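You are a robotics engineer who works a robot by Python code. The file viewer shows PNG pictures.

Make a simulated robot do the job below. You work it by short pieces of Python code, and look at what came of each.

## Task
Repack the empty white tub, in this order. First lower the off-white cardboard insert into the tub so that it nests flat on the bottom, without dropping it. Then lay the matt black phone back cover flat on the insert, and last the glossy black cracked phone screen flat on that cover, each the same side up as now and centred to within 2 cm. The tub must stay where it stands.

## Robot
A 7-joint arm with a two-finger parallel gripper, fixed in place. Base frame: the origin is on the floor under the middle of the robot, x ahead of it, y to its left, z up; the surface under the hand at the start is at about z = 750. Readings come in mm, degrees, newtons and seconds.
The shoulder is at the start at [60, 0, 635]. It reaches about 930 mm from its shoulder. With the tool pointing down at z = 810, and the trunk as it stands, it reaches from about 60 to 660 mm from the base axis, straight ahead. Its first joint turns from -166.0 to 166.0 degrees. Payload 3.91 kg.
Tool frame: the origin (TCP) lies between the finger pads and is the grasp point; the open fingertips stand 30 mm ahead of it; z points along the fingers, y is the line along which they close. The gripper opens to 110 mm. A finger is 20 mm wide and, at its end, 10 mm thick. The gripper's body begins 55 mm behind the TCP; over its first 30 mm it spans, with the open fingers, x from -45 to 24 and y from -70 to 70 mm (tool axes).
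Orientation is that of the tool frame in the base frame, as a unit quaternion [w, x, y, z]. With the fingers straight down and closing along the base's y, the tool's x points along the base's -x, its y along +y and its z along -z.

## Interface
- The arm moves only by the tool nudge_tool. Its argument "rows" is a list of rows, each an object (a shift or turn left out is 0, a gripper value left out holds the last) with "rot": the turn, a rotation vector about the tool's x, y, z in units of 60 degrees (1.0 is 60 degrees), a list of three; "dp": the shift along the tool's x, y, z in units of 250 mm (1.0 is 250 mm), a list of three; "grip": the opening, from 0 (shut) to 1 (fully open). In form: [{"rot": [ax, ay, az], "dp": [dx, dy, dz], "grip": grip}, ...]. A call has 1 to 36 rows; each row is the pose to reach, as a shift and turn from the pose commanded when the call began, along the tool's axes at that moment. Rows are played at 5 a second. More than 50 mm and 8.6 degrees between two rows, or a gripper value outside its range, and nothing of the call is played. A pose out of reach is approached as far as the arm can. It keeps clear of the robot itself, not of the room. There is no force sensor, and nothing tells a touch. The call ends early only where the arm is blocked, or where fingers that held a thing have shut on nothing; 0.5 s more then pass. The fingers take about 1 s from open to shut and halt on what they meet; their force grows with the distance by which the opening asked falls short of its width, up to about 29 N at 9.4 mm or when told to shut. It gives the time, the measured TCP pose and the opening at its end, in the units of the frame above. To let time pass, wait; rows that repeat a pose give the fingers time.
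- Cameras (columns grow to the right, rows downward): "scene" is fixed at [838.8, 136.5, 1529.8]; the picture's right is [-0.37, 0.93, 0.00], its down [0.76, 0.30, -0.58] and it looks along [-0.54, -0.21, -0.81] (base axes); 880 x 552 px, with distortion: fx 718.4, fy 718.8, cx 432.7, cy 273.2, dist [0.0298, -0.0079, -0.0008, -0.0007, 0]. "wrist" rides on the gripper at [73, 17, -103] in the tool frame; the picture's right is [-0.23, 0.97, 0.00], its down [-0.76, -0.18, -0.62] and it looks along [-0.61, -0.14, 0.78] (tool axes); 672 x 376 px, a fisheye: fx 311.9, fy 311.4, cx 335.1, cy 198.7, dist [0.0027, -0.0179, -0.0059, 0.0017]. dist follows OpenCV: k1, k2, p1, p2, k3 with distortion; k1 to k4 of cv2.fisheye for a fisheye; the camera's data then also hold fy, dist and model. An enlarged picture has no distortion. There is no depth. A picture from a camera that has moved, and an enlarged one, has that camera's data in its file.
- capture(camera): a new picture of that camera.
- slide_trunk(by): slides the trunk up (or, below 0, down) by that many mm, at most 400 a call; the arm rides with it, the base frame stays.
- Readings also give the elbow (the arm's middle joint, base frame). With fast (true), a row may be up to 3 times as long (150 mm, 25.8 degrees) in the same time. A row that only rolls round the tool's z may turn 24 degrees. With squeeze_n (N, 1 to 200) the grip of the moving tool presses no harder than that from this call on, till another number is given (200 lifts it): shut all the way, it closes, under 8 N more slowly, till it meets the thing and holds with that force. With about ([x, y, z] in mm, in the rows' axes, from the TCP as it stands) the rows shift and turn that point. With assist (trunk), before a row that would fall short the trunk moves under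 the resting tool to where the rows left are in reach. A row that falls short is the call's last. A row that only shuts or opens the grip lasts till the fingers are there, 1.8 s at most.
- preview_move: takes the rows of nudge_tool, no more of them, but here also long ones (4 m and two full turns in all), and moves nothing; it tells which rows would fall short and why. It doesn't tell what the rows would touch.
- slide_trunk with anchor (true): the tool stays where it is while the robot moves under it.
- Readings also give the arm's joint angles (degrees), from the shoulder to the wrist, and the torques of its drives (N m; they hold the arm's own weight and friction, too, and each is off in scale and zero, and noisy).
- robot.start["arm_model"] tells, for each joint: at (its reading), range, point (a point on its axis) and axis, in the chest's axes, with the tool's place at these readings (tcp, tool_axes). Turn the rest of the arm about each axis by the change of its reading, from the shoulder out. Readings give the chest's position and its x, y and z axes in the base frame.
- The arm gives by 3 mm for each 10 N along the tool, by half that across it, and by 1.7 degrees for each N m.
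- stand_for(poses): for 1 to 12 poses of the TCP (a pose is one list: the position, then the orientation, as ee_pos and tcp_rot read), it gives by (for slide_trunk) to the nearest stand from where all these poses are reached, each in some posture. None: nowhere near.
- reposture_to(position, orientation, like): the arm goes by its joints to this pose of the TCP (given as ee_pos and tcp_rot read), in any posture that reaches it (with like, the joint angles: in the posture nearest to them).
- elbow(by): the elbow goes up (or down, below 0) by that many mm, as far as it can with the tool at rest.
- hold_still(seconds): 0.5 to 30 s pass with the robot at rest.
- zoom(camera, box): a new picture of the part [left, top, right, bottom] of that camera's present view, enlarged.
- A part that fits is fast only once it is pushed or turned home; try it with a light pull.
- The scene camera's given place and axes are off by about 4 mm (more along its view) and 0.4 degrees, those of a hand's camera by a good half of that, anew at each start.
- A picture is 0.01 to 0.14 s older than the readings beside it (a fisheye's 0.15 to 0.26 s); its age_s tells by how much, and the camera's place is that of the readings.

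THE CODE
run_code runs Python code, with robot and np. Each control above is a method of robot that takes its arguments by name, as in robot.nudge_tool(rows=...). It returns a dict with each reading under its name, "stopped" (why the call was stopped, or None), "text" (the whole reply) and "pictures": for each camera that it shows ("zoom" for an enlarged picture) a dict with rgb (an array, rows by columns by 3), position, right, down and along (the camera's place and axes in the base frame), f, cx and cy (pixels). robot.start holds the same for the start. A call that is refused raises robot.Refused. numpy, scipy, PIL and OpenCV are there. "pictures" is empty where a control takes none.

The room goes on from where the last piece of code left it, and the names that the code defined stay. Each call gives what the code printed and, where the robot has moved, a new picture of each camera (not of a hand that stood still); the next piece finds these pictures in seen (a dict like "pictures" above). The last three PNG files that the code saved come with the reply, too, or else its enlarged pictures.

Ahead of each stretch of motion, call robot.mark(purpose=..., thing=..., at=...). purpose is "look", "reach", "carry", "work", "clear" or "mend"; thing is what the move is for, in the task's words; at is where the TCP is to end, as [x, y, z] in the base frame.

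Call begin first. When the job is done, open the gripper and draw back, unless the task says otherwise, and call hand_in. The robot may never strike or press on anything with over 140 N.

Request:
begin()

```text
The code runs in /workdir/runs/start0.
time: 0.0
ee_pos: [401.7, -76.9, 984.4]
tcp_rot: [0.001, 0.0, 1.0, -0.001]
opening: 110.0
joint angles: [12.8, 2.1, -0.2, 62.6, 0.0, 115.2, -13.0]
joint torques: [0.01, -9.71, 0.55, -7.3, 0.06, 0.02, 0.04]
elbow: [109.9, -12.2, 1010.7]
trunk travel left (down, up): [-190.0, 0.0]
chest position: [0.2, -0.3, 634.7]
chest axes: [[1.0, 0.0002, -0.0011], [-0.0002, 1.0, -0.0007], [0.0011, 0.0007, 1.0]]
at 0 s; pictures: scene, wrist
```

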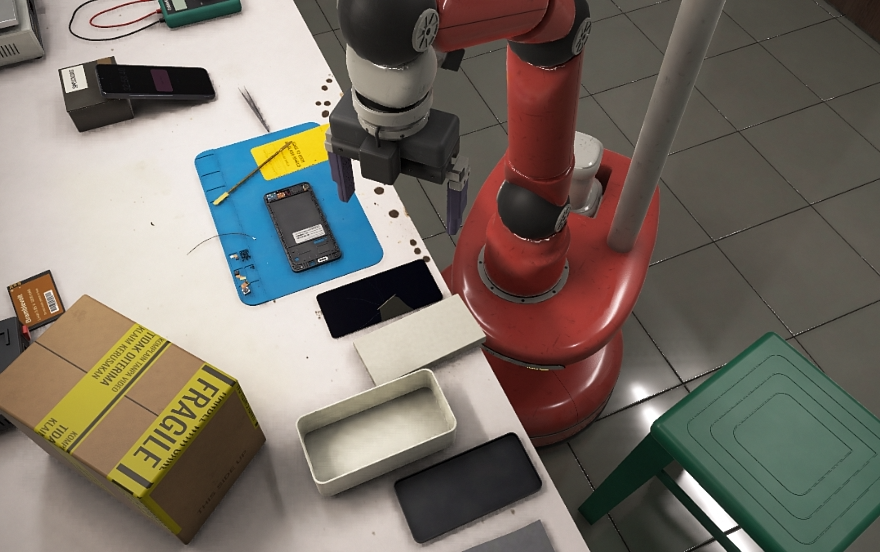

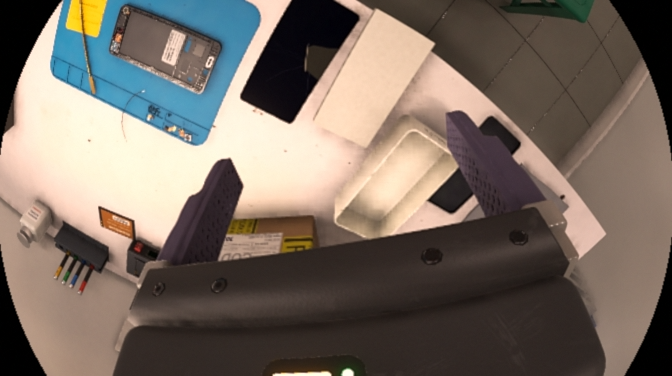

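```python
print(robot.start.keys())
for k,v in robot.start.items():
    if k!='pictures': print(k,v)
for c,p in robot.start['pictures'].items():
    print(c,{k:v for k,v in p.items() if k!='rgb'})
from PIL import Image
z1=robot.zoom(camera='scene',box=[280,230,560,406])
z2=robot.zoom(camera='scene',box=[280,350,560,552])
for z in (z1,z2):
    print({k:v for k,v in z['pictures']['zoom'].items() if k!='rgb'}, z['pictures']['zoom']['rgb'].shape)
```

```text
dict_keys(['stopped', 'text', 'time', 'ee_pos', 'tcp_rot', 'opening', 'joint angles', 'joint torques', 'elbow', 'trunk travel left (down, up)', 'chest position', 'chest axes', 'pictures', 'arm_model'])
stopped None
text time: 0.0
ee_pos: [401.7, -76.9, 984.4]
tcp_rot: [0.001, 0.0, 1.0, -0.001]
opening: 110.0
joint angles: [12.8, 2.1, -0.2, 62.6, 0.0, 115.2, -13.0]
joint torques: [0.01, -9.71, 0.55, -7.3, 0.06, 0.02, 0.04]
elbow: [109.9, -12.2, 1010.7]
trunk travel left (down, up): [-190.0, 0.0]
chest position: [0.2, -0.3, 634.7]
chest axes: [[1.0, 0.0002, -0.0011], [-0.0002, 1.0, -0.0007], [0.0011, 0.0007, 1.0]]
time 0.0
ee_pos [401.7, -76.9, 984.4]
tcp_rot [0.001, 0.0, 1.0, -0.001]
opening 110.0
joint angles [12.8, 2.1, -0.2, 62.6, 0.0, 115.2, -13.0]
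joint torques [0.01, -9.71, 0.55, -7.3, 0.06, 0.02, 0.04]
elbow [109.9, -12.2, 1010.7]
trunk travel left (down, up) [-190.0, 0.0]
chest position [0.2, -0.3, 634.7]
chest axes [[1.0, 0.0002, -0.0011], [-0.0002, 1.0, -0.0007], [0.0011, 0.0007, 1.0]]
arm_model {'at': [12.78, 2.14, -0.19, 62.56, 0.0, 115.16, -12.98], 'range': [[-164.0, 164.0], [-84.0, 118.0], [-147.0, 147.0], [2.0, 147.0], [-164.0, 164.0], [-115.0, 115.0], [-172.0, 172.0]], 'point': [[59.5, -0.3, -167.2], [59.3, -0.5, 0.3], [63.3, -1.5, 112.5], [109.5, -12.4, 373.1], [191.1, -31.2, 454.8], [398.0, -79.0, 555.4], [398.2, -79.0, 485.4]], 'axis': [[0.0011, 0.0007, -1.0], [0.2212, 0.9752, 0.001], [0.0353, -0.009, 0.9993], [0.2244, 0.9745, 0.0008], [0.8806, -0.2032, 0.4281], [0.2244, 0.9745, 0.0009], [0.0034, 0.0002, -1.0]], 'slides': [False, False, False, False, False, False, False], 'tcp': [398.7, -78.9, 350.4], 'tool_axes': [[-1.0, -0.0002, -0.0034], [-0.0002, 1.0, 0.0002], [0.0034, 0.0002, -1.0]]}
scene {'position': array([ 838.8,  136.5, 1529.8]), 'right': array([-0.3677,  0.9299,  0.    ]), 'down': array([ 0.7573,  0.2994, -0.5804]), 'along': array([-0.5397, -0.2134, -0.8143]), 'f': 718.4, 'cx': 432.7, 'cy': 273.2, 'fy': 718.8, 'dist': array([ 0.0298, -0.0079, -0.0008, -0.0007,  0.    ]), 'model': 'radial', 'age_s': 0.076}
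wrist {'position': array([ 328.7,  -60.3, 1087.7]), 'right': array([ 2.265e-01,  9.740e-01, -6.000e-04]), 'down': array([ 0.7604, -0.1764,  0.625 ]), 'along': array([ 0.6086, -0.142 , -0.7806]), 'f': 311.9, 'cx': 335.1, 'cy': 198.7, 'fy': 311.4, 'dist': array([ 0.0027, -0.0179, -0.0059,  0.0017]), 'model': 'fisheye', 'age_s': 0.182}
{'position': array([ 838.8,  136.5, 1529.8]), 'right': array([-0.3677,  0.9299,  0.    ]), 'down': array([ 0.7573,  0.2994, -0.5804]), 'along': array([-0.5397, -0.2134, -0.8143]), 'f': 2240.9, 'cx': 479.3, 'cy': 134.5, 'age_s': 0.076} (548, 880, 3)
{'position': array([ 838.8,  136.5, 1529.8]), 'right': array([-0.3677,  0.9299,  0.    ]), 'down': array([ 0.7573,  0.2994, -0.5804]), 'along': array([-0.5397, -0.2134, -0.8143]), 'f': 1959.5, 'cx': 474.3, 'cy': -209.1, 'age_s': 0.076} (548, 880, 3)
at 0 s; pictures: 002_zoom.png, 003_zoom.png
```

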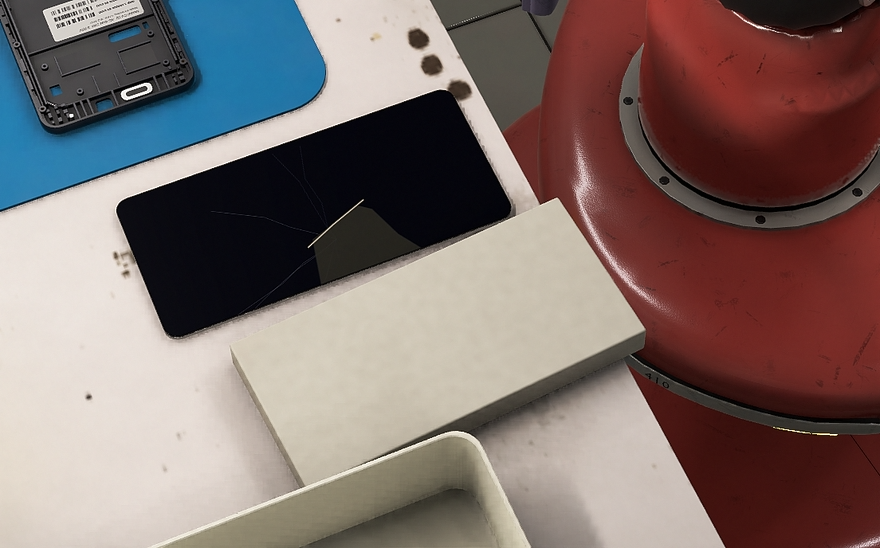

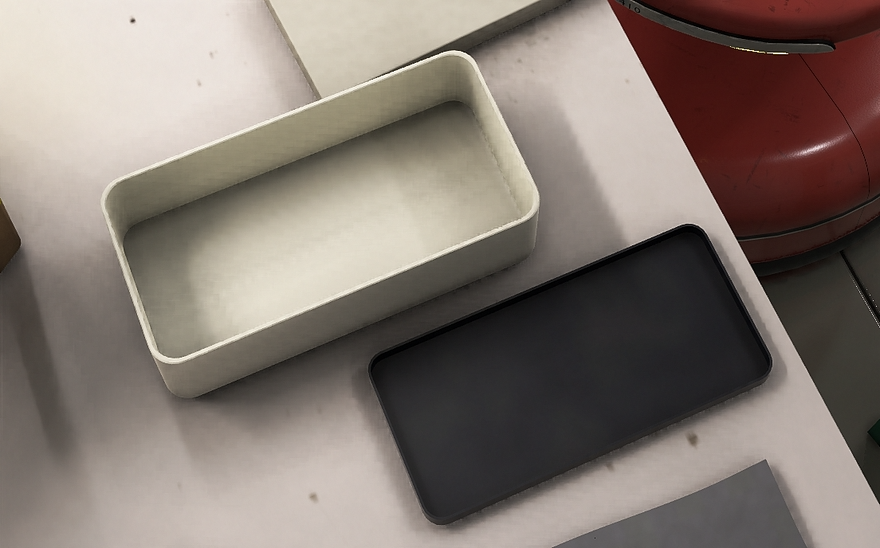

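```python
import cv2
from scipy.spatial.transform import Rotation as Rot
def ray(p,uv):
    uv=np.array(uv,float).reshape(-1,1,2)
    K=np.array([[p['f'],0,p['cx']],[0,p.get('fy',p['f']),p['cy']],[0,0,1]])
    m=p.get('model')
    if m=='fisheye': n=cv2.fisheye.undistortPoints(uv,K,np.array(p['dist']))
    elif m=='radial': n=cv2.undistortPoints(uv,K,np.array(p['dist']))
    else: n=cv2.undistortPoints(uv,K,None)
    n=n.reshape(-1,2)
    d=n[:,:1]*p['right']+n[:,1:]*p['down']+p['along']
    return d/np.linalg.norm(d,axis=1,keepdims=True)
def onz(p,uv,z):
    d=ray(p,uv); t=(z-p['position'][2])/d[:,2]
    return p['position']+d*t[:,None]
def proj(p,P):
    P=np.array(P,float).reshape(-1,3)-p['position']
    c=np.stack([P@p['right'],P@p['down'],P@p['along']],1)
    K=np.array([[p['f'],0,p['cx']],[0,p.get('fy',p['f']),p['cy']],[0,0,1]])
    m=p.get('model')
    if m=='fisheye':
        r=np.hypot(c[:,0],c[:,1]); th=np.arctan2(r,c[:,2]); k=p['dist']
        td=th*(1+k[0]*th**2+k[1]*th**4+k[2]*th**6+k[3]*th**8)
        return np.stack([K[0,0]*td*c[:,0]/r+K[0,2],K[1,1]*td*c[:,1]/r+K[1,2]],1)
    o,_=cv2.projectPoints(c,np.zeros(3),np.zeros(3),K,np.array(p['dist']) if m=='radial' else None)
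    return o.reshape(-1,2)
def tri(obs):
    A=np.zeros((3,3));b=np.zeros(3)
    for p,uv in obs:
        d=ray(p,uv)[0];M=np.eye(3)-np.outer(d,d);A+=M;b+=M@p['position']
    X=np.linalg.solve(A,b)
    e=[np.linalg.norm(np.cross(ray(p,uv)[0],X-p['position'])) for p,uv in obs]
    return X,e
np.set_printoptions(precision=1,suppress=True)
Z1=z1['pictures']['zoom'];Z2=z2['pictures']['zoom']
print('screen',onz(Z1,[[113,202],[451,86],[516,214],[170,341]],753))
print('insert',onz(Z1,[[231,347],[557,198],[647,332]],770))
print('tub rim',onz(Z2,[[96,188],[468,42],[546,212],[161,370]],800))
print('cover',onz(Z2,[[363,360],[702,217],[780,370],[431,524]],758))
print('edge',onz(Z1,[[432,0],[540,205],[627,362],[724,546]],750))
W0=robot.start['pictures']['wrist'];S0=robot.start['pictures']['scene']
w1=robot.zoom(camera='wrist',box=[220,0,460,160])['pictures']['zoom']
w2=robot.zoom(camera='wrist',box=[310,90,550,250])['pictures']['zoom']
s3=robot.zoom(camera='scene',box=[400,245,520,365])['pictures']['zoom']
```

```text
screen [[ 412.2 -196.3  753. ]
 [ 304.5  -87.9  753. ]
 [ 356.   -38.   753. ]
 [ 463.6 -144.7  753. ]]
insert [[ 465.5 -115.3  770. ]
 [ 353.2  -21.4  770. ]
 [ 399.4   33.4  770. ]]
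tub rim [[ 591.9 -123.7  800. ]
 [ 476.3   -9.7  800. ]
 [ 535.4   47.1  800. ]
 [ 648.5  -66.   800. ]]
cover [[604.1  -4.3 758. ]
 [496.  103.5 758. ]
 [546.6 152.3 758. ]
 [653.   45.3 758. ]]
edge [[ 261.2 -114.6  750. ]
 [ 346.3  -31.   750. ]
 [ 403.9   27.8  750. ]
 [ 465.5   88.3  750. ]]
at 0 s; pictures: 004_zoom.png, 005_zoom.png, 006_zoom.png
```

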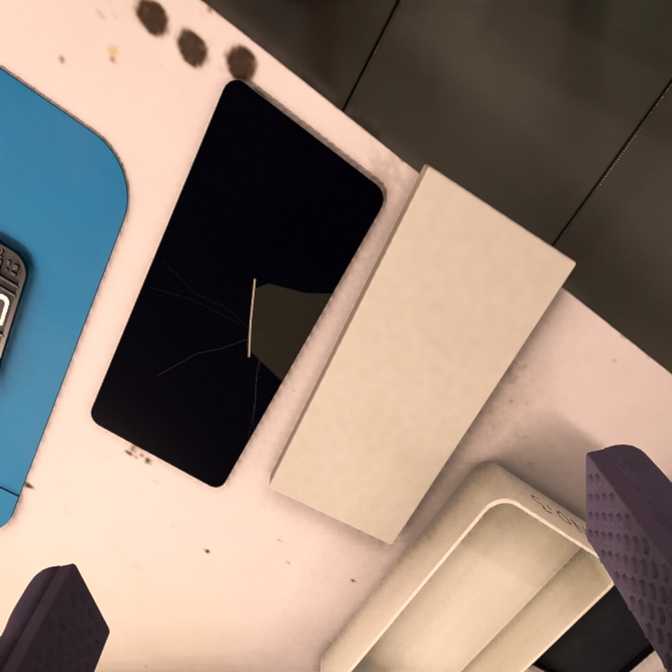

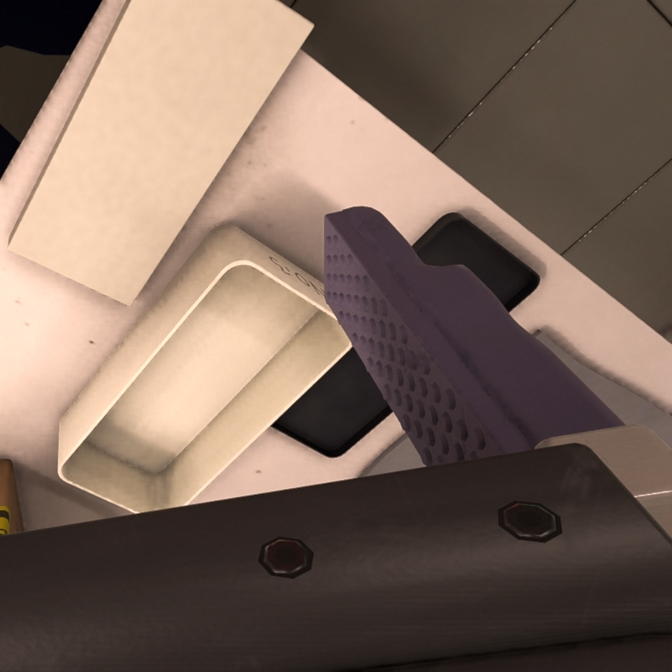

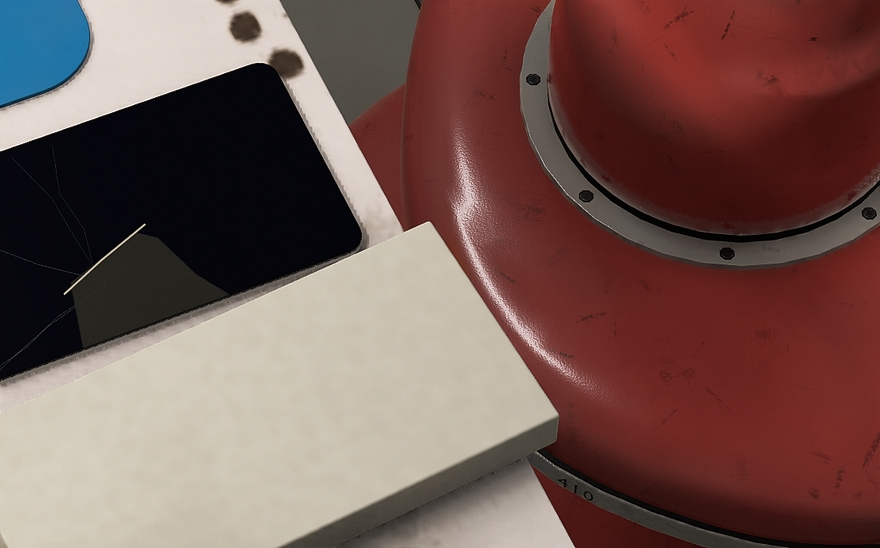

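```python
print('ins A',tri([(Z1,[231,347]),(w1,[271,486])]))
print('ins B',tri([(Z1,[557,198]),(w1,[427,165])]))
print('ins C',tri([(Z1,[647,332]),(w1,[576,263])]))
print('spot1',tri([(Z1,[418,39]),(w1,[152,16])]))
print('spot2',tri([(Z1,[431,65]),(w1,[192,47])]))
print('spot3',tri([(Z1,[459,89]),(w1,[241,62])]))
print('spot4',tri([(Z1,[88.5,397]),(w1,[207,551])]))
print('crack1',tri([(Z1,[363,200]),(w1,[255,279])]))
print('crack2',tri([(Z1,[308,247]),(w1,[249,357])]))
s4=robot.zoom(camera='scene',box=[285,385,405,505])['pictures']['zoom']
s5=robot.zoom(camera='scene',box=[370,355,490,475])['pictures']['zoom']
s6=robot.zoom(camera='scene',box=[310,290,430,400])['pictures']['zoom']
```

```text
ins A (array([ 465.6, -116. ,  770.1]), [np.float64(0.7656268686373554), np.float64(0.7656268686374192)])
ins B (array([355. , -23.7, 771. ]), [np.float64(2.734538202842658), np.float64(2.7345382028427423)])
ins C (array([400.5,  30.7, 769.1]), [np.float64(3.020219794737996), np.float64(3.0202197947380616)])
spot1 (array([ 293.5, -109.6,  763.1]), [np.float64(1.8373259342129542), np.float64(1.8373259342129533)])
spot2 (array([304.1, -99.2, 762.4]), [np.float64(1.778317403750223), np.float64(1.778317403750206)])
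spot3 (array([311.6, -83.4, 762.2]), [np.float64(2.030882057042603), np.float64(2.0308820570426405)])
spot4 (array([ 499.8, -162.4,  756.7]), [np.float64(0.4532135150103667), np.float64(0.45321351501045615)])
crack1 (array([378.8, -98.5, 762.4]), [np.float64(1.4761999741513034), np.float64(1.4761999741513385)])
crack2 (array([ 407.9, -110. ,  762.2]), [np.float64(1.248239151295175), np.float64(1.2482391512952091)])
at 0 s; pictures: 007_zoom.png, 008_zoom.png, 009_zoom.png
```

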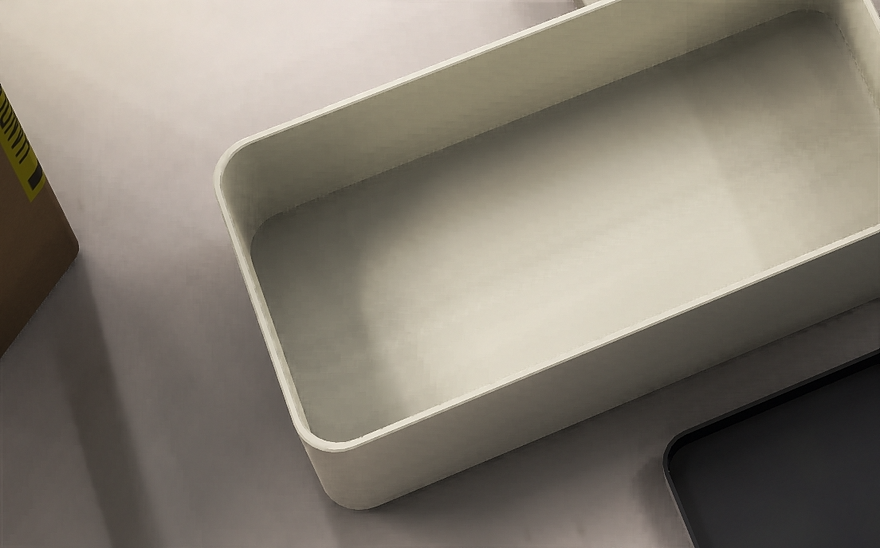

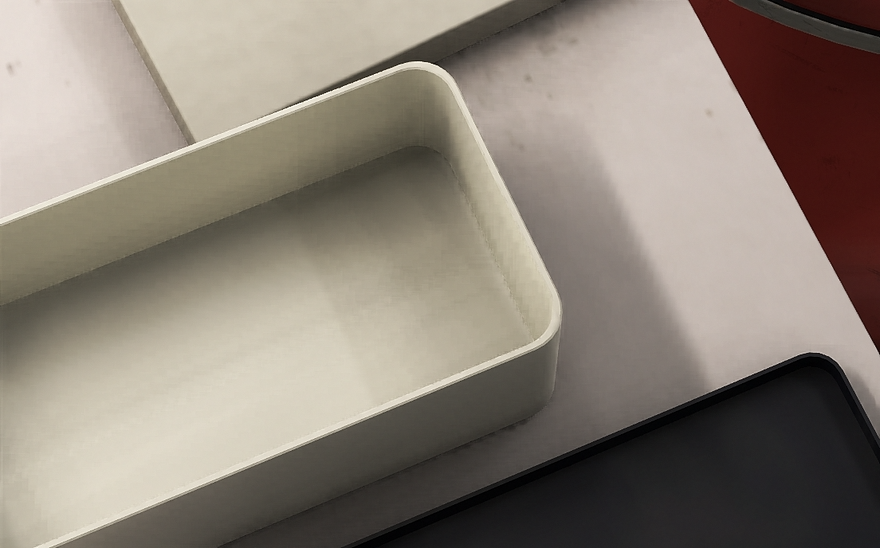

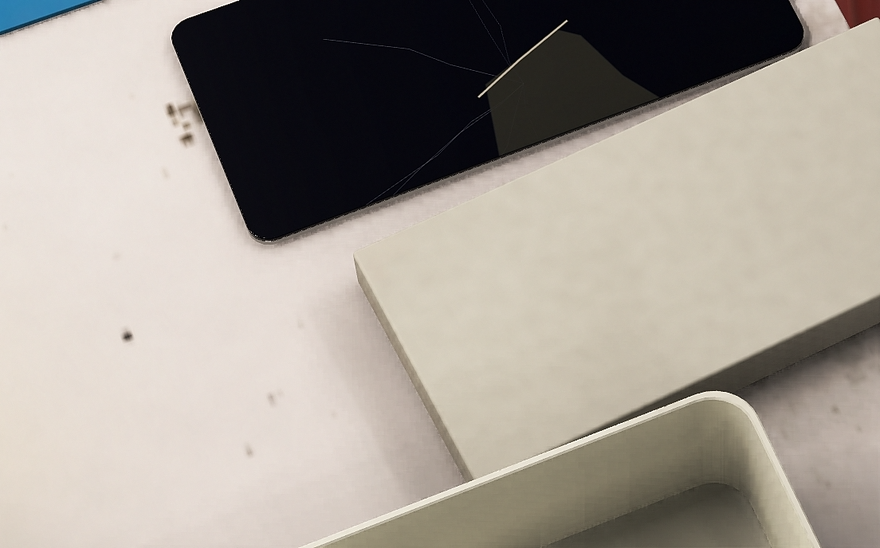

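```python
def tiles(cam,x0,y0,x1,y1,w,h,ov=0.15):
    out=[]
    nx=max(1,int(np.ceil((x1-x0-w)/(w*(1-ov))))+1); ny=max(1,int(np.ceil((y1-y0-h)/(h*(1-ov))))+1)
    for x in np.linspace(x0,x1-w,nx):
        for y in np.linspace(y0,y1-h,ny):
            out.append(robot.zoom(camera=cam,box=[int(x),int(y),int(x)+w,int(y)+h])['pictures']['zoom'])
    return out
ST=tiles('scene',170,110,590,552,176,110)
WT0=tiles('wrist',40,0,600,260,112,112)
print(len(ST),len(WT0))
print({k:v for k,v in WT0[0].items() if k!='rgb'},WT0[0]['rgb'].shape)
# table frame: u along the parts' length (away from table edge), v along the edge
def ortho(T,z,c,ang,su,sv,res=0.25,corr=None):
    a=np.radians(ang);eu=np.array([np.cos(a),np.sin(a),0]);ev=np.array([-np.sin(a),np.cos(a),0])
    us=np.arange(-su/2,su/2,res);vs=np.arange(sv/2,-sv/2,-res)
    U,V=np.meshgrid(us,vs)
    P=np.array([c[0],c[1],z])+U[...,None]*eu+V[...,None]*ev
    if corr is not None: P=corr(P)
    acc=np.zeros(U.shape+(3,));best=np.full(U.shape,-1.)
    for p in T:
        Q=P-p['position'];zz=Q@p['along']
        x=(p['f']*(Q@p['right'])/zz+p['cx']).astype(np.float32);y=(p['f']*(Q@p['down'])/zz+p['cy']).astype(np.float32)
        H,Wd=p['rgb'].shape[:2]
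        m=np.minimum(np.minimum(x,Wd-1-x),np.minimum(y,H-1-y));m[zz<=0]=-1
        sel=(m>best)&(m>=0)
        if not sel.any(): continue
        im=cv2.remap(p['rgb'],x,y,cv2.INTER_LINEAR)
        acc[sel]=im[sel];best[sel]=m[sel]
    return acc.astype(np.uint8)
o1=ortho(ST,755,[450,-100],-45,330,600,0.6);o2=ortho(WT0,755,[450,-100],-45,330,600,0.6)
Image.fromarray(np.hstack([o1,o2])).save('o.png')
```

```text
15 18
{'position': array([ 328.7,  -60.3, 1087.7]), 'right': array([ 0.2,  1. , -0. ]), 'down': array([ 0.8, -0.2,  0.6]), 'along': array([ 0.6, -0.1, -0.8]), 'f': 369.7, 'cx': 792.6, 'cy': 792.6, 'age_s': 0.182} (672, 672, 3)
at 0 s; pictures: o.png
```

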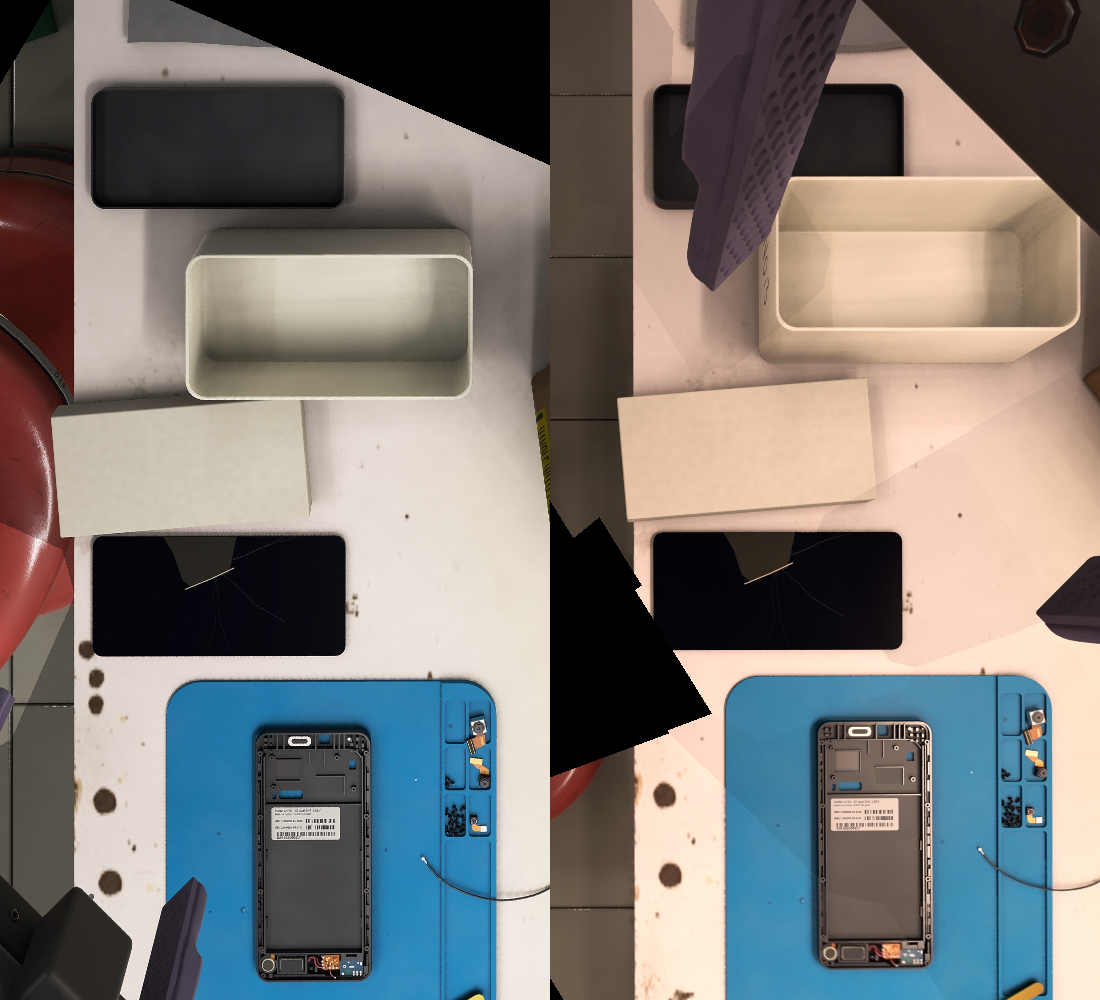

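```python
WT0=WT0+[w1,w2]
def o2w(px,c,ang,su,sv,res,z):
    a=np.radians(ang);eu=np.array([np.cos(a),np.sin(a),0]);ev=np.array([-np.sin(a),np.cos(a),0])
    px=np.array(px,float).reshape(-1,2)
    return np.array([c[0],c[1],z])+(px[:,:1]*res-su/2)*eu+(sv/2-px[:,1:]*res)*ev
cand=[((406,516),(410,516)),((105,800),(115,795)),((110,882),(120,874)),((406,136),(408,143)),((357,605),(362,603)),((430,675),(433,670)),((96,678),(106,673)),((96,704),(106,699)),((86,650),(96,645)),((376,449),(380,449)),((392,428),(396,428)),((94,326),(103,328))]
pats=[];M=[]
for a,b in cand:
    A=o2w(a,[450,-100],-45,330,600,.6,755)[0];B=o2w(b,[450,-100],-45,330,600,.6,755)[0]
    ia=ortho(ST,755,A,-45,24,24,.2);ib=ortho(WT0,755,B,-45,24,24,.2)
    pats.append(np.vstack([ia,ib]))
Image.fromarray(np.vstack([np.hstack(pats[:6]),np.hstack(pats[6:])])).save('p.png')
```

```text
at 0 s; pictures: p.png
```

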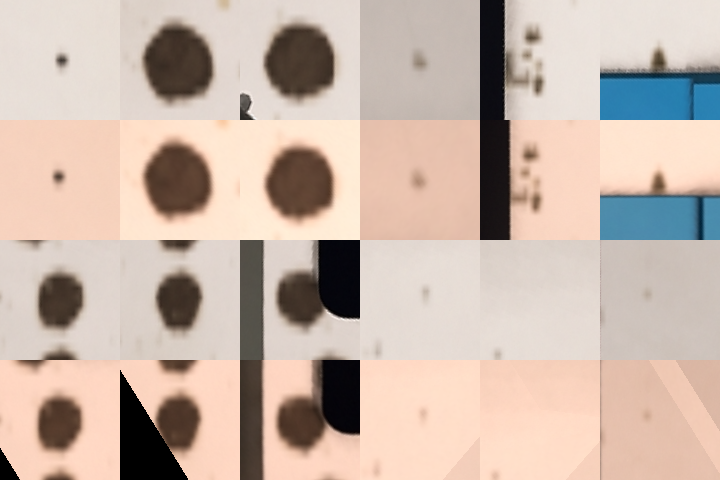

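```python
from scipy.optimize import least_squares
def match(ia,ib,h):
    ga=cv2.cvtColor(ia,cv2.COLOR_RGB2GRAY).astype(np.float32);gb=cv2.cvtColor(ib,cv2.COLOR_RGB2GRAY).astype(np.float32)
    c=ga.shape[0]//2;cb=gb.shape[0]//2
    r=cv2.matchTemplate(gb,ga[c-h:c+h,c-h:c+h],cv2.TM_CCOEFF_NORMED)
    _,mx,_,l=cv2.minMaxLoc(r)
    return np.array([l[0]+h-cb,l[1]+h-cb]),mx
EU=np.array([1,-1,0])/np.sqrt(2);EV=np.array([1,1,0])/np.sqrt(2);EZ=np.array([0,0,1.])
M=[]
hs=[30,85,85,30,25,20,65,60,35,30,0,25]
for (a,b),h in zip(cand,hs):
    if not h: continue
    A=o2w(a,[450,-100],-45,330,600,.6,755)[0];B=o2w(b,[450,-100],-45,330,600,.6,755)[0]
    ia=ortho(ST,755,A,-45,24,24,.1);ib=ortho(WT0,755,B,-45,h*.2+4,h*.2+4,.1)
    d,mx=match(ia,ib,h);B=B+d[0]*.1*EU-d[1]*.1*EV
    print(d,round(mx,2));M.append((A,B,h))
CS=S0['position'];CW=W0['position']
def hit(C,P,x,z):
    d=Rot.from_rotvec(np.radians(x[3:6])).apply(P-C);C2=C+x[:3]
    return C2+d*((z-C2[2])/d[...,2])[...,None]
def res(x):
    r=[]
    for A,B,h in M: r+=list((hit(CS,A,x[:6],x[12])-hit(CW,B,x[6:12],x[12]))[:2]/0.2)
    r+=[x[:3]@S0['right']/2.5,x[:3]@S0['down']/2.5,x[:3]@S0['along']/5]+list(x[3:6]/.25)
    r+=[x[6:9]@W0['right']/1.4,x[6:9]@W0['down']/1.4,x[6:9]@W0['along']/2.8]+list(x[9:12]/.16)
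    return np.array(r)
s=least_squares(res,np.r_[np.zeros(12),752]);np.set_printoptions(precision=2);print(s.x,s.fun,np.sqrt(np.diag(np.linalg.inv(s.jac.T@s.jac))))
```

```text
[-6 -7] 1.0
[-1 -6] 0.99
[0 3] 0.99
[-2 -2] 0.99
[-4 -5] 1.0
[0 7] 0.99
[-2  6] 1.0
[ 2 -2] 0.66
[-1  9] 0.99
[-5  2] 0.99
[-1  3] 0.96
[  0.11   0.16  -4.21  -0.21  -0.18   0.11  -1.88   0.11   2.51  -0.03
  -0.16  -0.05 752.2 ] [-0.28 -0.27  0.76  0.44  0.41  0.27 -0.09  0.15 -0.28 -0.19  0.51  0.09
  0.51  0.12 -2.65 -0.46  0.42  0.22  0.66 -0.24 -0.03 -0.14  0.04  1.03
  0.67 -0.86 -0.73  0.44 -0.23  0.08 -1.11 -0.17 -1.02 -0.31] [3.36 2.11 3.71 0.08 0.07 0.13 1.66 1.32 1.85 0.08 0.07 0.13 2.94]
at 0 s; pictures: none, as the robot has not moved
```

```python
XC=s.x.copy()
def corr(p,x):
    q=dict(p);R=Rot.from_rotvec(np.radians(x[3:6]))
    q['position']=p['position']+x[:3]
    for k in('right','down','along'): q[k]=R.apply(p[k])
    return q
STc=[corr(p,XC[:6]) for p in ST+[s3,s4,s5,s6]];WTc=[corr(p,XC[6:12]) for p in WT0]
def uv(P): P=np.array(P);return np.stack([P@EU,P@EV,P[...,2]],-1)
def W(u,v,z): return u*EU+v*EV+z*EZ
from PIL import ImageDraw
def orth(T,z,u0,u1,v0,v1,res=.2,grid=10):
    c=W((u0+u1)/2,(v0+v1)/2,z)
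    im=Image.fromarray(ortho(T,z,c,-45,u1-u0,v1-v0,res));d=ImageDraw.Draw(im)
    if grid:
        for u in range(int(np.ceil(u0/grid))*grid,int(u1),grid):
            x=(u-u0)/res;d.line([x,0,x,6],fill=(255,0,0));d.text((x-8,8),str(u),fill=(255,0,0))
        for v in range(int(np.ceil(v0/grid))*grid,int(v1),grid):
            y=(v1-v)/res;d.line([0,y,6,y],fill=(255,0,0));d.text((8,y-5),str(v),fill=(255,0,0))
    return np.array(im)
print(uv(np.array([560,-38,800.])))
a=orth(STc,797,325,525,315,425);b=orth(WTc,797,325,525,315,425)
Image.fromarray(np.vstack([a,b])).save('o.png')
a=orth(STc,752.2,325,525,315,425);b=orth(WTc,752.2,325,525,315,425)
Image.fromarray(np.vstack([a,b])).save('o2.png')
```

```text
[422.85 369.11 800.  ]
at 0 s; pictures: o.png, o2.png
```

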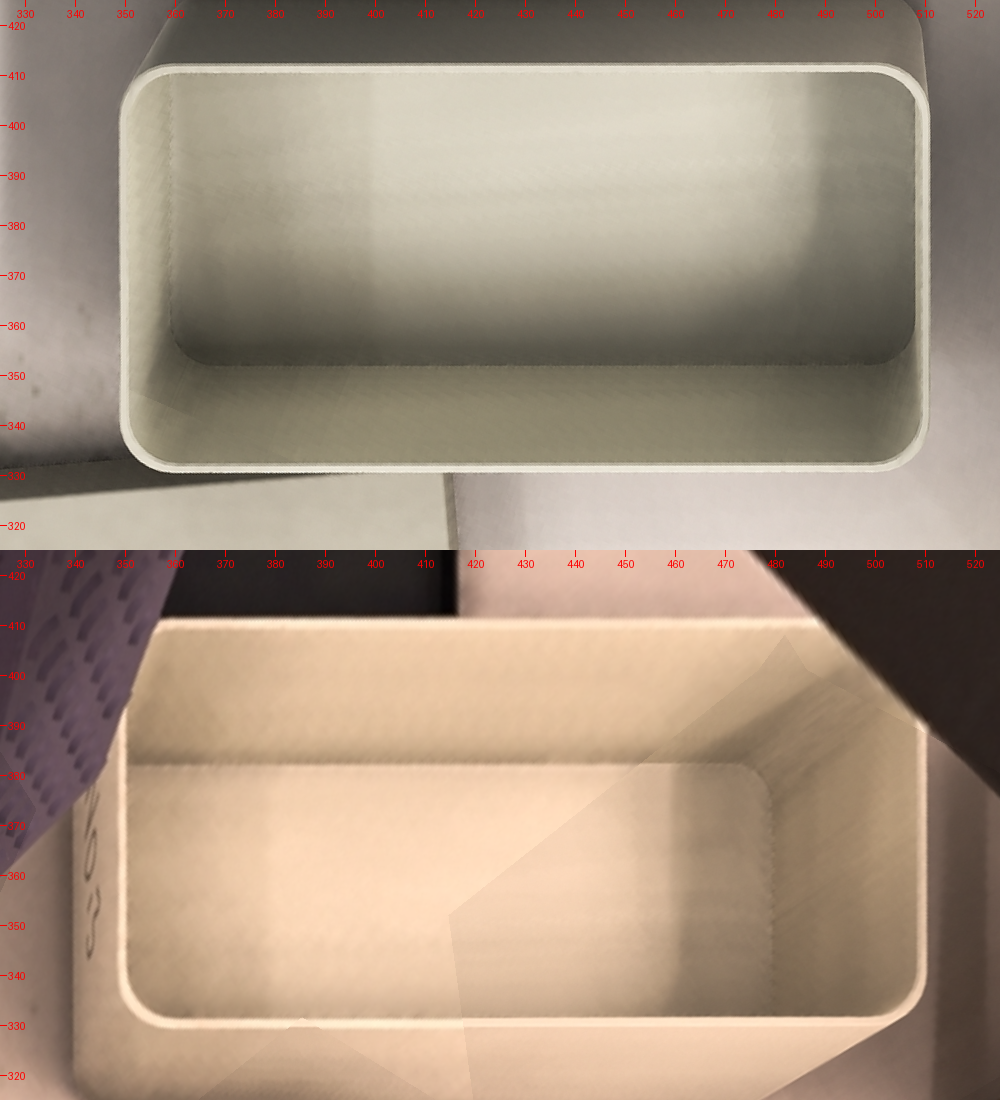

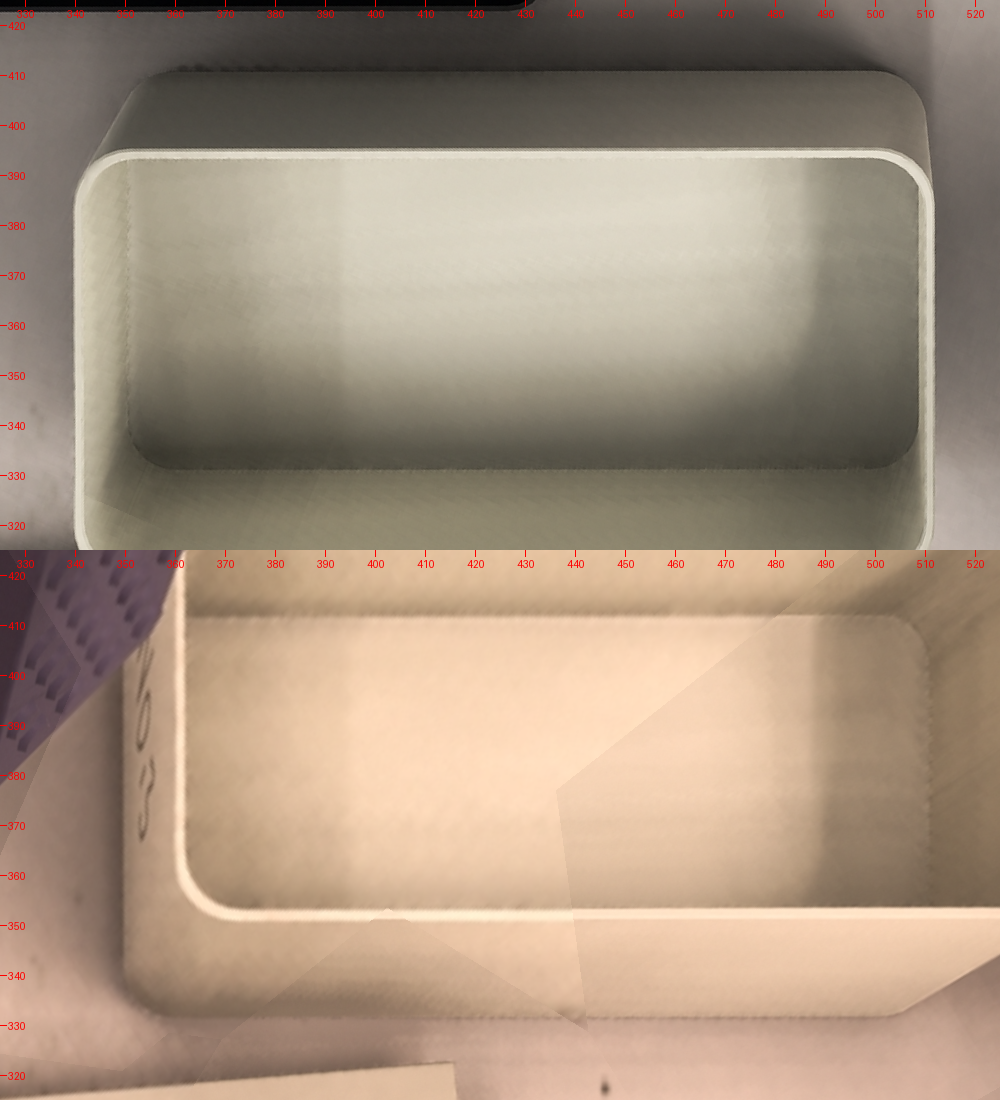

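```python
a=orth(STc,765,250,450,230,340);b=orth(WTc,765,250,450,230,340)
Image.fromarray(np.vstack([a,b])).save('o.png')
def gam(a,g=.5): return (255*(a/255.)**g).astype(np.uint8)
a=orth(STc,760,260,460,410,520);b=orth(WTc,760,260,460,410,520)
Image.fromarray(gam(np.vstack([a,b]))).save('o2.png')
a=orth(STc,755,260,460,135,245);b=orth(WTc,755,260,460,135,245)
Image.fromarray(gam(np.vstack([a,b]))).save('o3.png')
print(uv(STc[0]['position']),uv(WTc[0]['position']))
```

```text
[ 496.57  689.83 1525.59] [ 273.65  188.54 1090.21]
at 0 s; pictures: o.png, o2.png, o3.png
```

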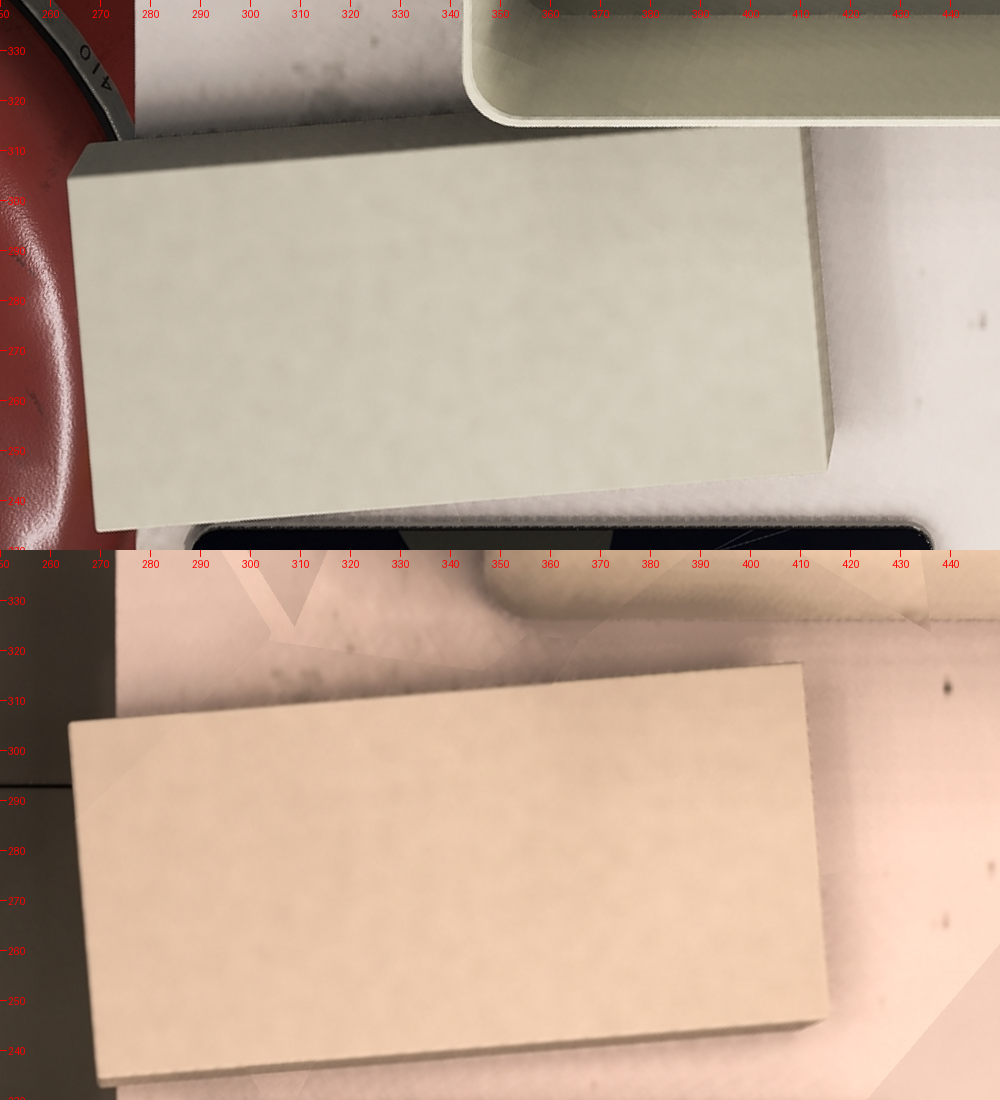

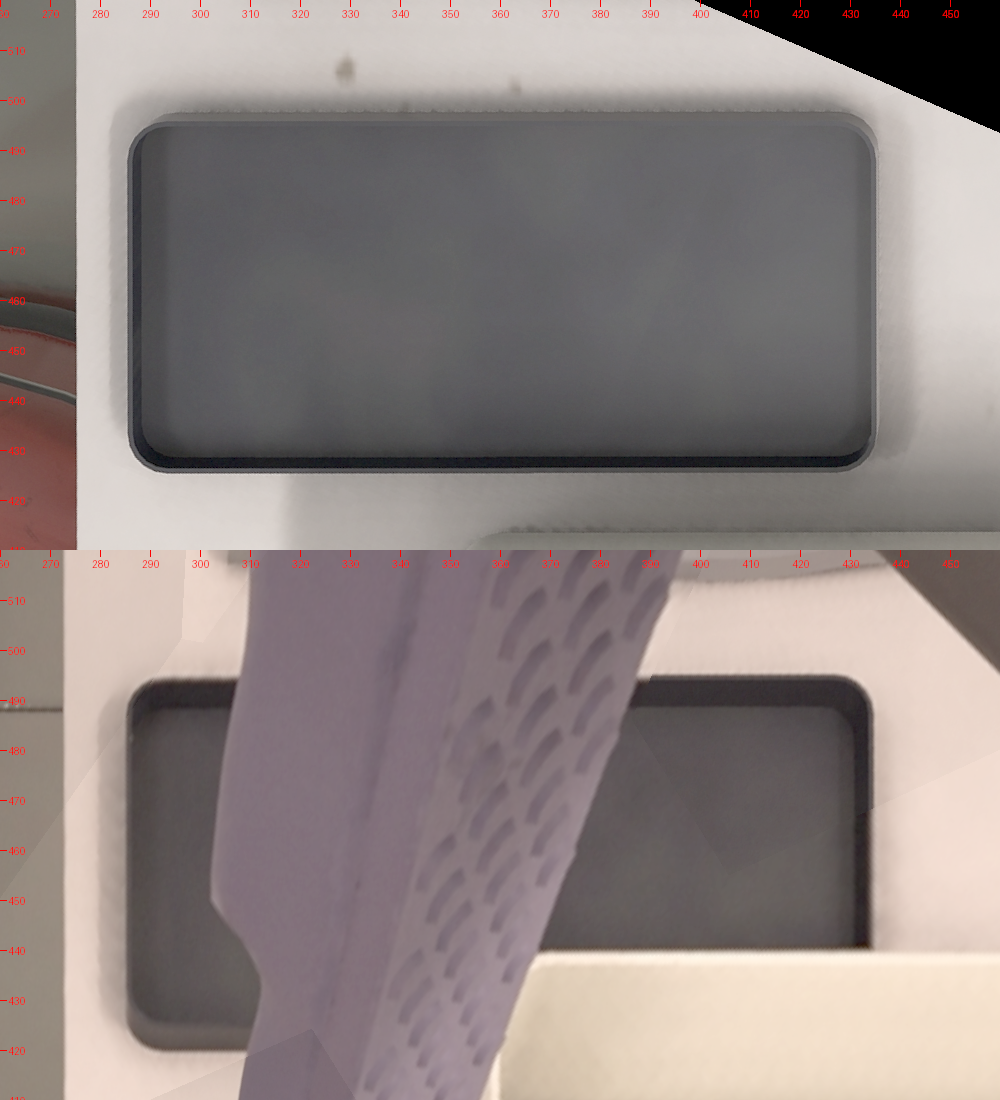

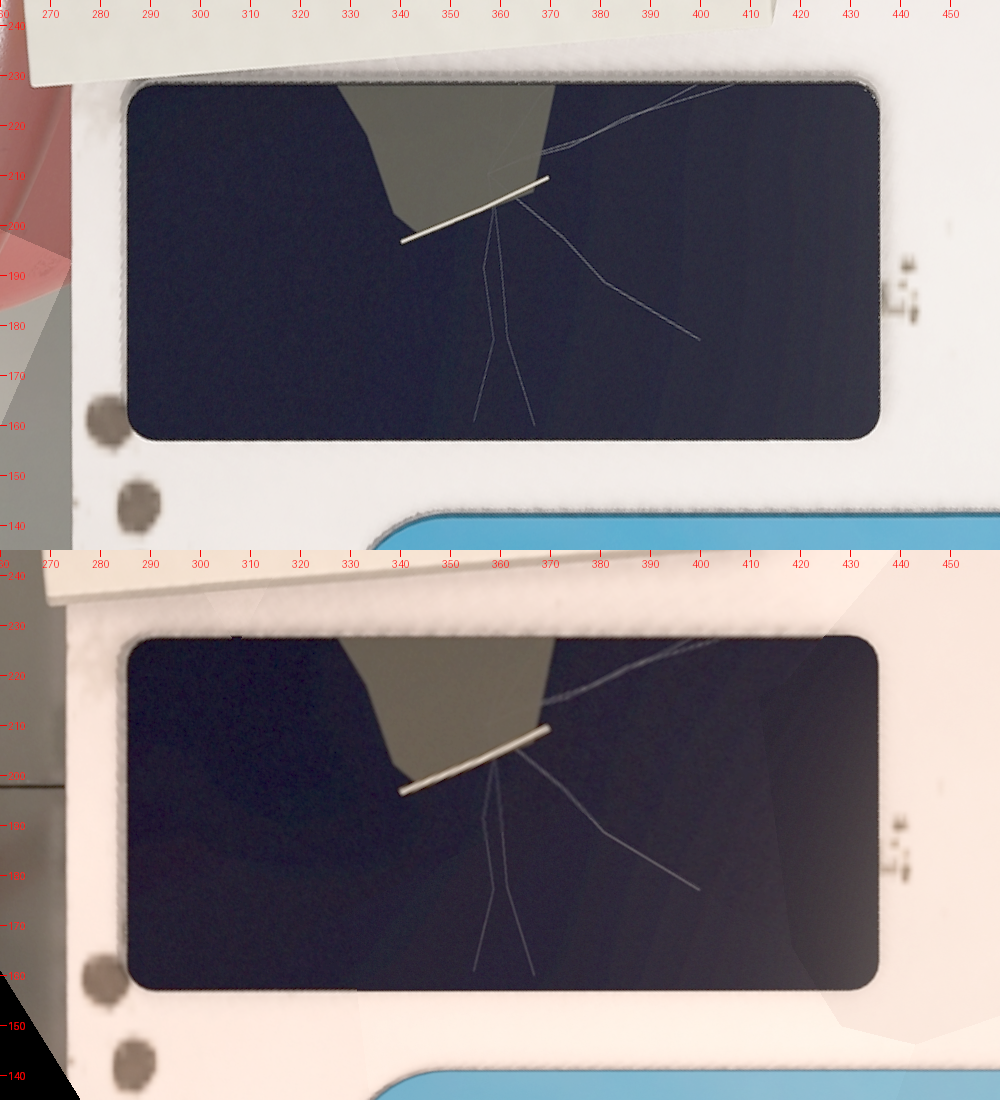

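```python
f1=robot.zoom(camera='scene',box=[410,150,510,245])['pictures']['zoom']
f2=robot.zoom(camera='scene',box=[300,120,400,215])['pictures']['zoom']
f3=robot.zoom(camera='wrist',box=[140,145,270,275])['pictures']['zoom']
```

```text
at 0 s; pictures: 043_zoom.png, 044_zoom.png, 045_zoom.png
```

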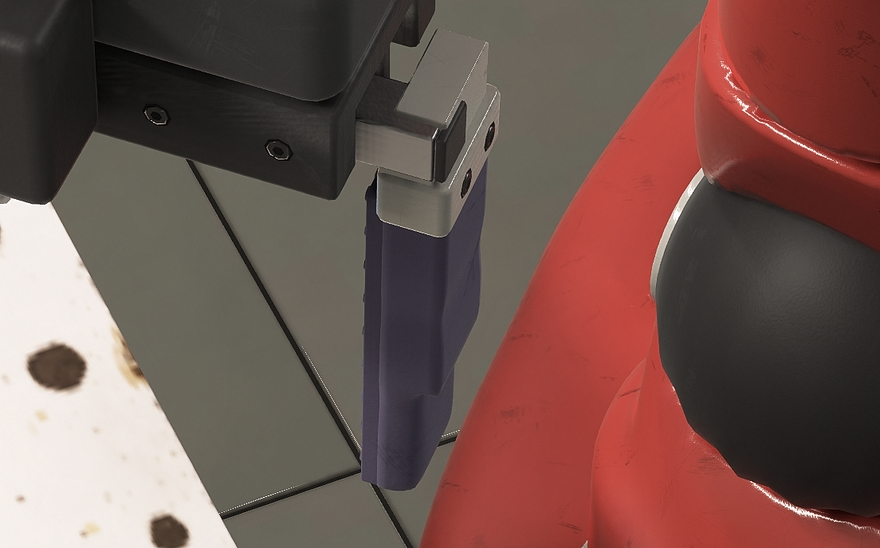

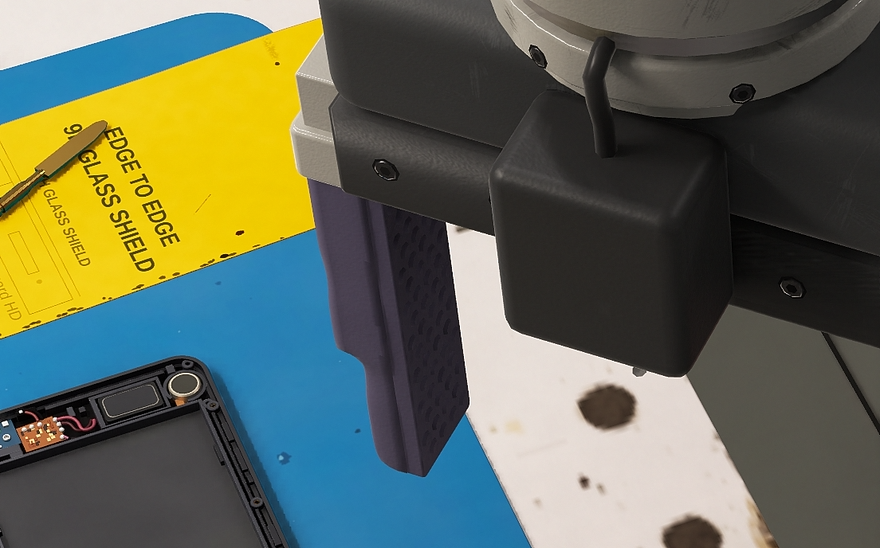

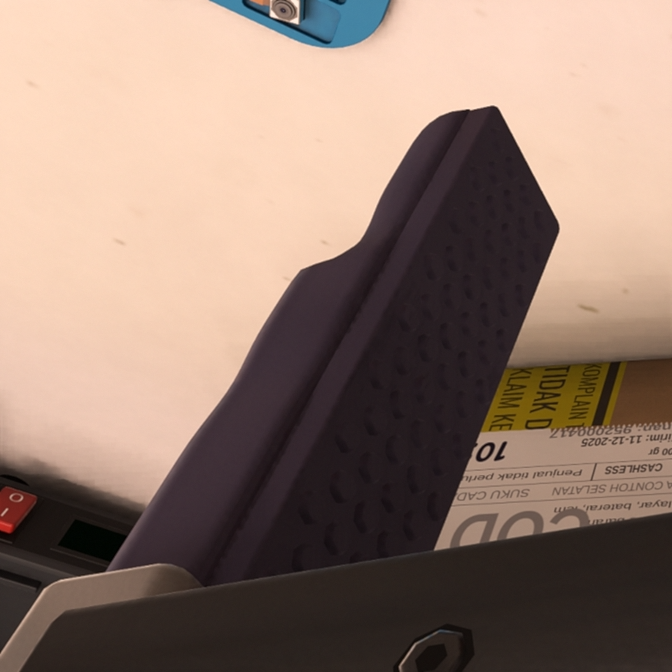

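```python
def Rq(q): return Rot.from_quat([q[1],q[2],q[3],q[0]])
def qR(R): q=R.as_quat();return [float(q[3]),float(q[0]),float(q[1]),float(q[2])]
def plane(T,O,ea,eb,a0,a1,b0,b1,res=.1,grid=5,lines=False):
    A,B=np.meshgrid(np.arange(a0,a1,res),np.arange(b1,b0,-res))
    P=O+A[...,None]*ea+B[...,None]*eb
    acc=np.zeros(A.shape+(3,));best=np.full(A.shape,-1.)
    for p in T:
        xy=proj(p,P.reshape(-1,3)).reshape(A.shape+(2,)).astype(np.float32) if p.get('model') else None
        Q=P-p['position'];zz=Q@p['along']
        if xy is None:
            x=(p['f']*(Q@p['right'])/zz+p['cx']).astype(np.float32);y=(p['f']*(Q@p['down'])/zz+p['cy']).astype(np.float32)
        else: x=xy[...,0].copy();y=xy[...,1].copy()
        H,Wd=p['rgb'].shape[:2]
        m=np.minimum(np.minimum(x,Wd-1-x),np.minimum(y,H-1-y));m[zz<=0]=-1
        sel=(m>best)&(m>=0)
        if not sel.any(): continue
        im=cv2.remap(p['rgb'],x,y,cv2.INTER_LINEAR);acc[sel]=im[sel];best[sel]=m[sel]
    im=Image.fromarray(acc.astype(np.uint8));d=ImageDraw.Draw(im)
    if grid:
        for u in range(int(np.ceil(a0/grid))*grid,int(a1),grid):
            x=(u-a0)/res;d.line([x,0,x,6],fill=(255,0,0));d.text((x-8,8),str(u),fill=(255,0,0))
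            if lines:
                for v in range(int(np.ceil(b0/grid))*grid,int(b1),grid): d.point((x,(b1-v)/res),fill=(0,255,0))
        for v in range(int(np.ceil(b0/grid))*grid,int(b1),grid):
            y=(b1-v)/res;d.line([0,y,6,y],fill=(255,0,0));d.text((8,y-5),str(v),fill=(255,0,0))
    return np.array(im)
P0=np.array(robot.start['ee_pos']);R0=Rq(robot.start['tcp_rot']);m=R0.as_matrix()
f4=robot.zoom(camera='wrist',box=[430,100,560,230])['pictures']['zoom']
ims=[]
for f,sg in((f3,-1),(f4,1)):
    ims.append(plane([f],P0+10*m[:,0],sg*m[:,1],-m[:,2],45,80,-40,45,lines=True))
ims.append(plane([corr(f1,XC[:6])],P0-10*m[:,0],m[:,1],-m[:,2],45,80,-40,45,lines=True))
Image.fromarray(gam(np.hstack(ims),.6)).save('o.png')
```

```text
at 0 s; pictures: o.png
```

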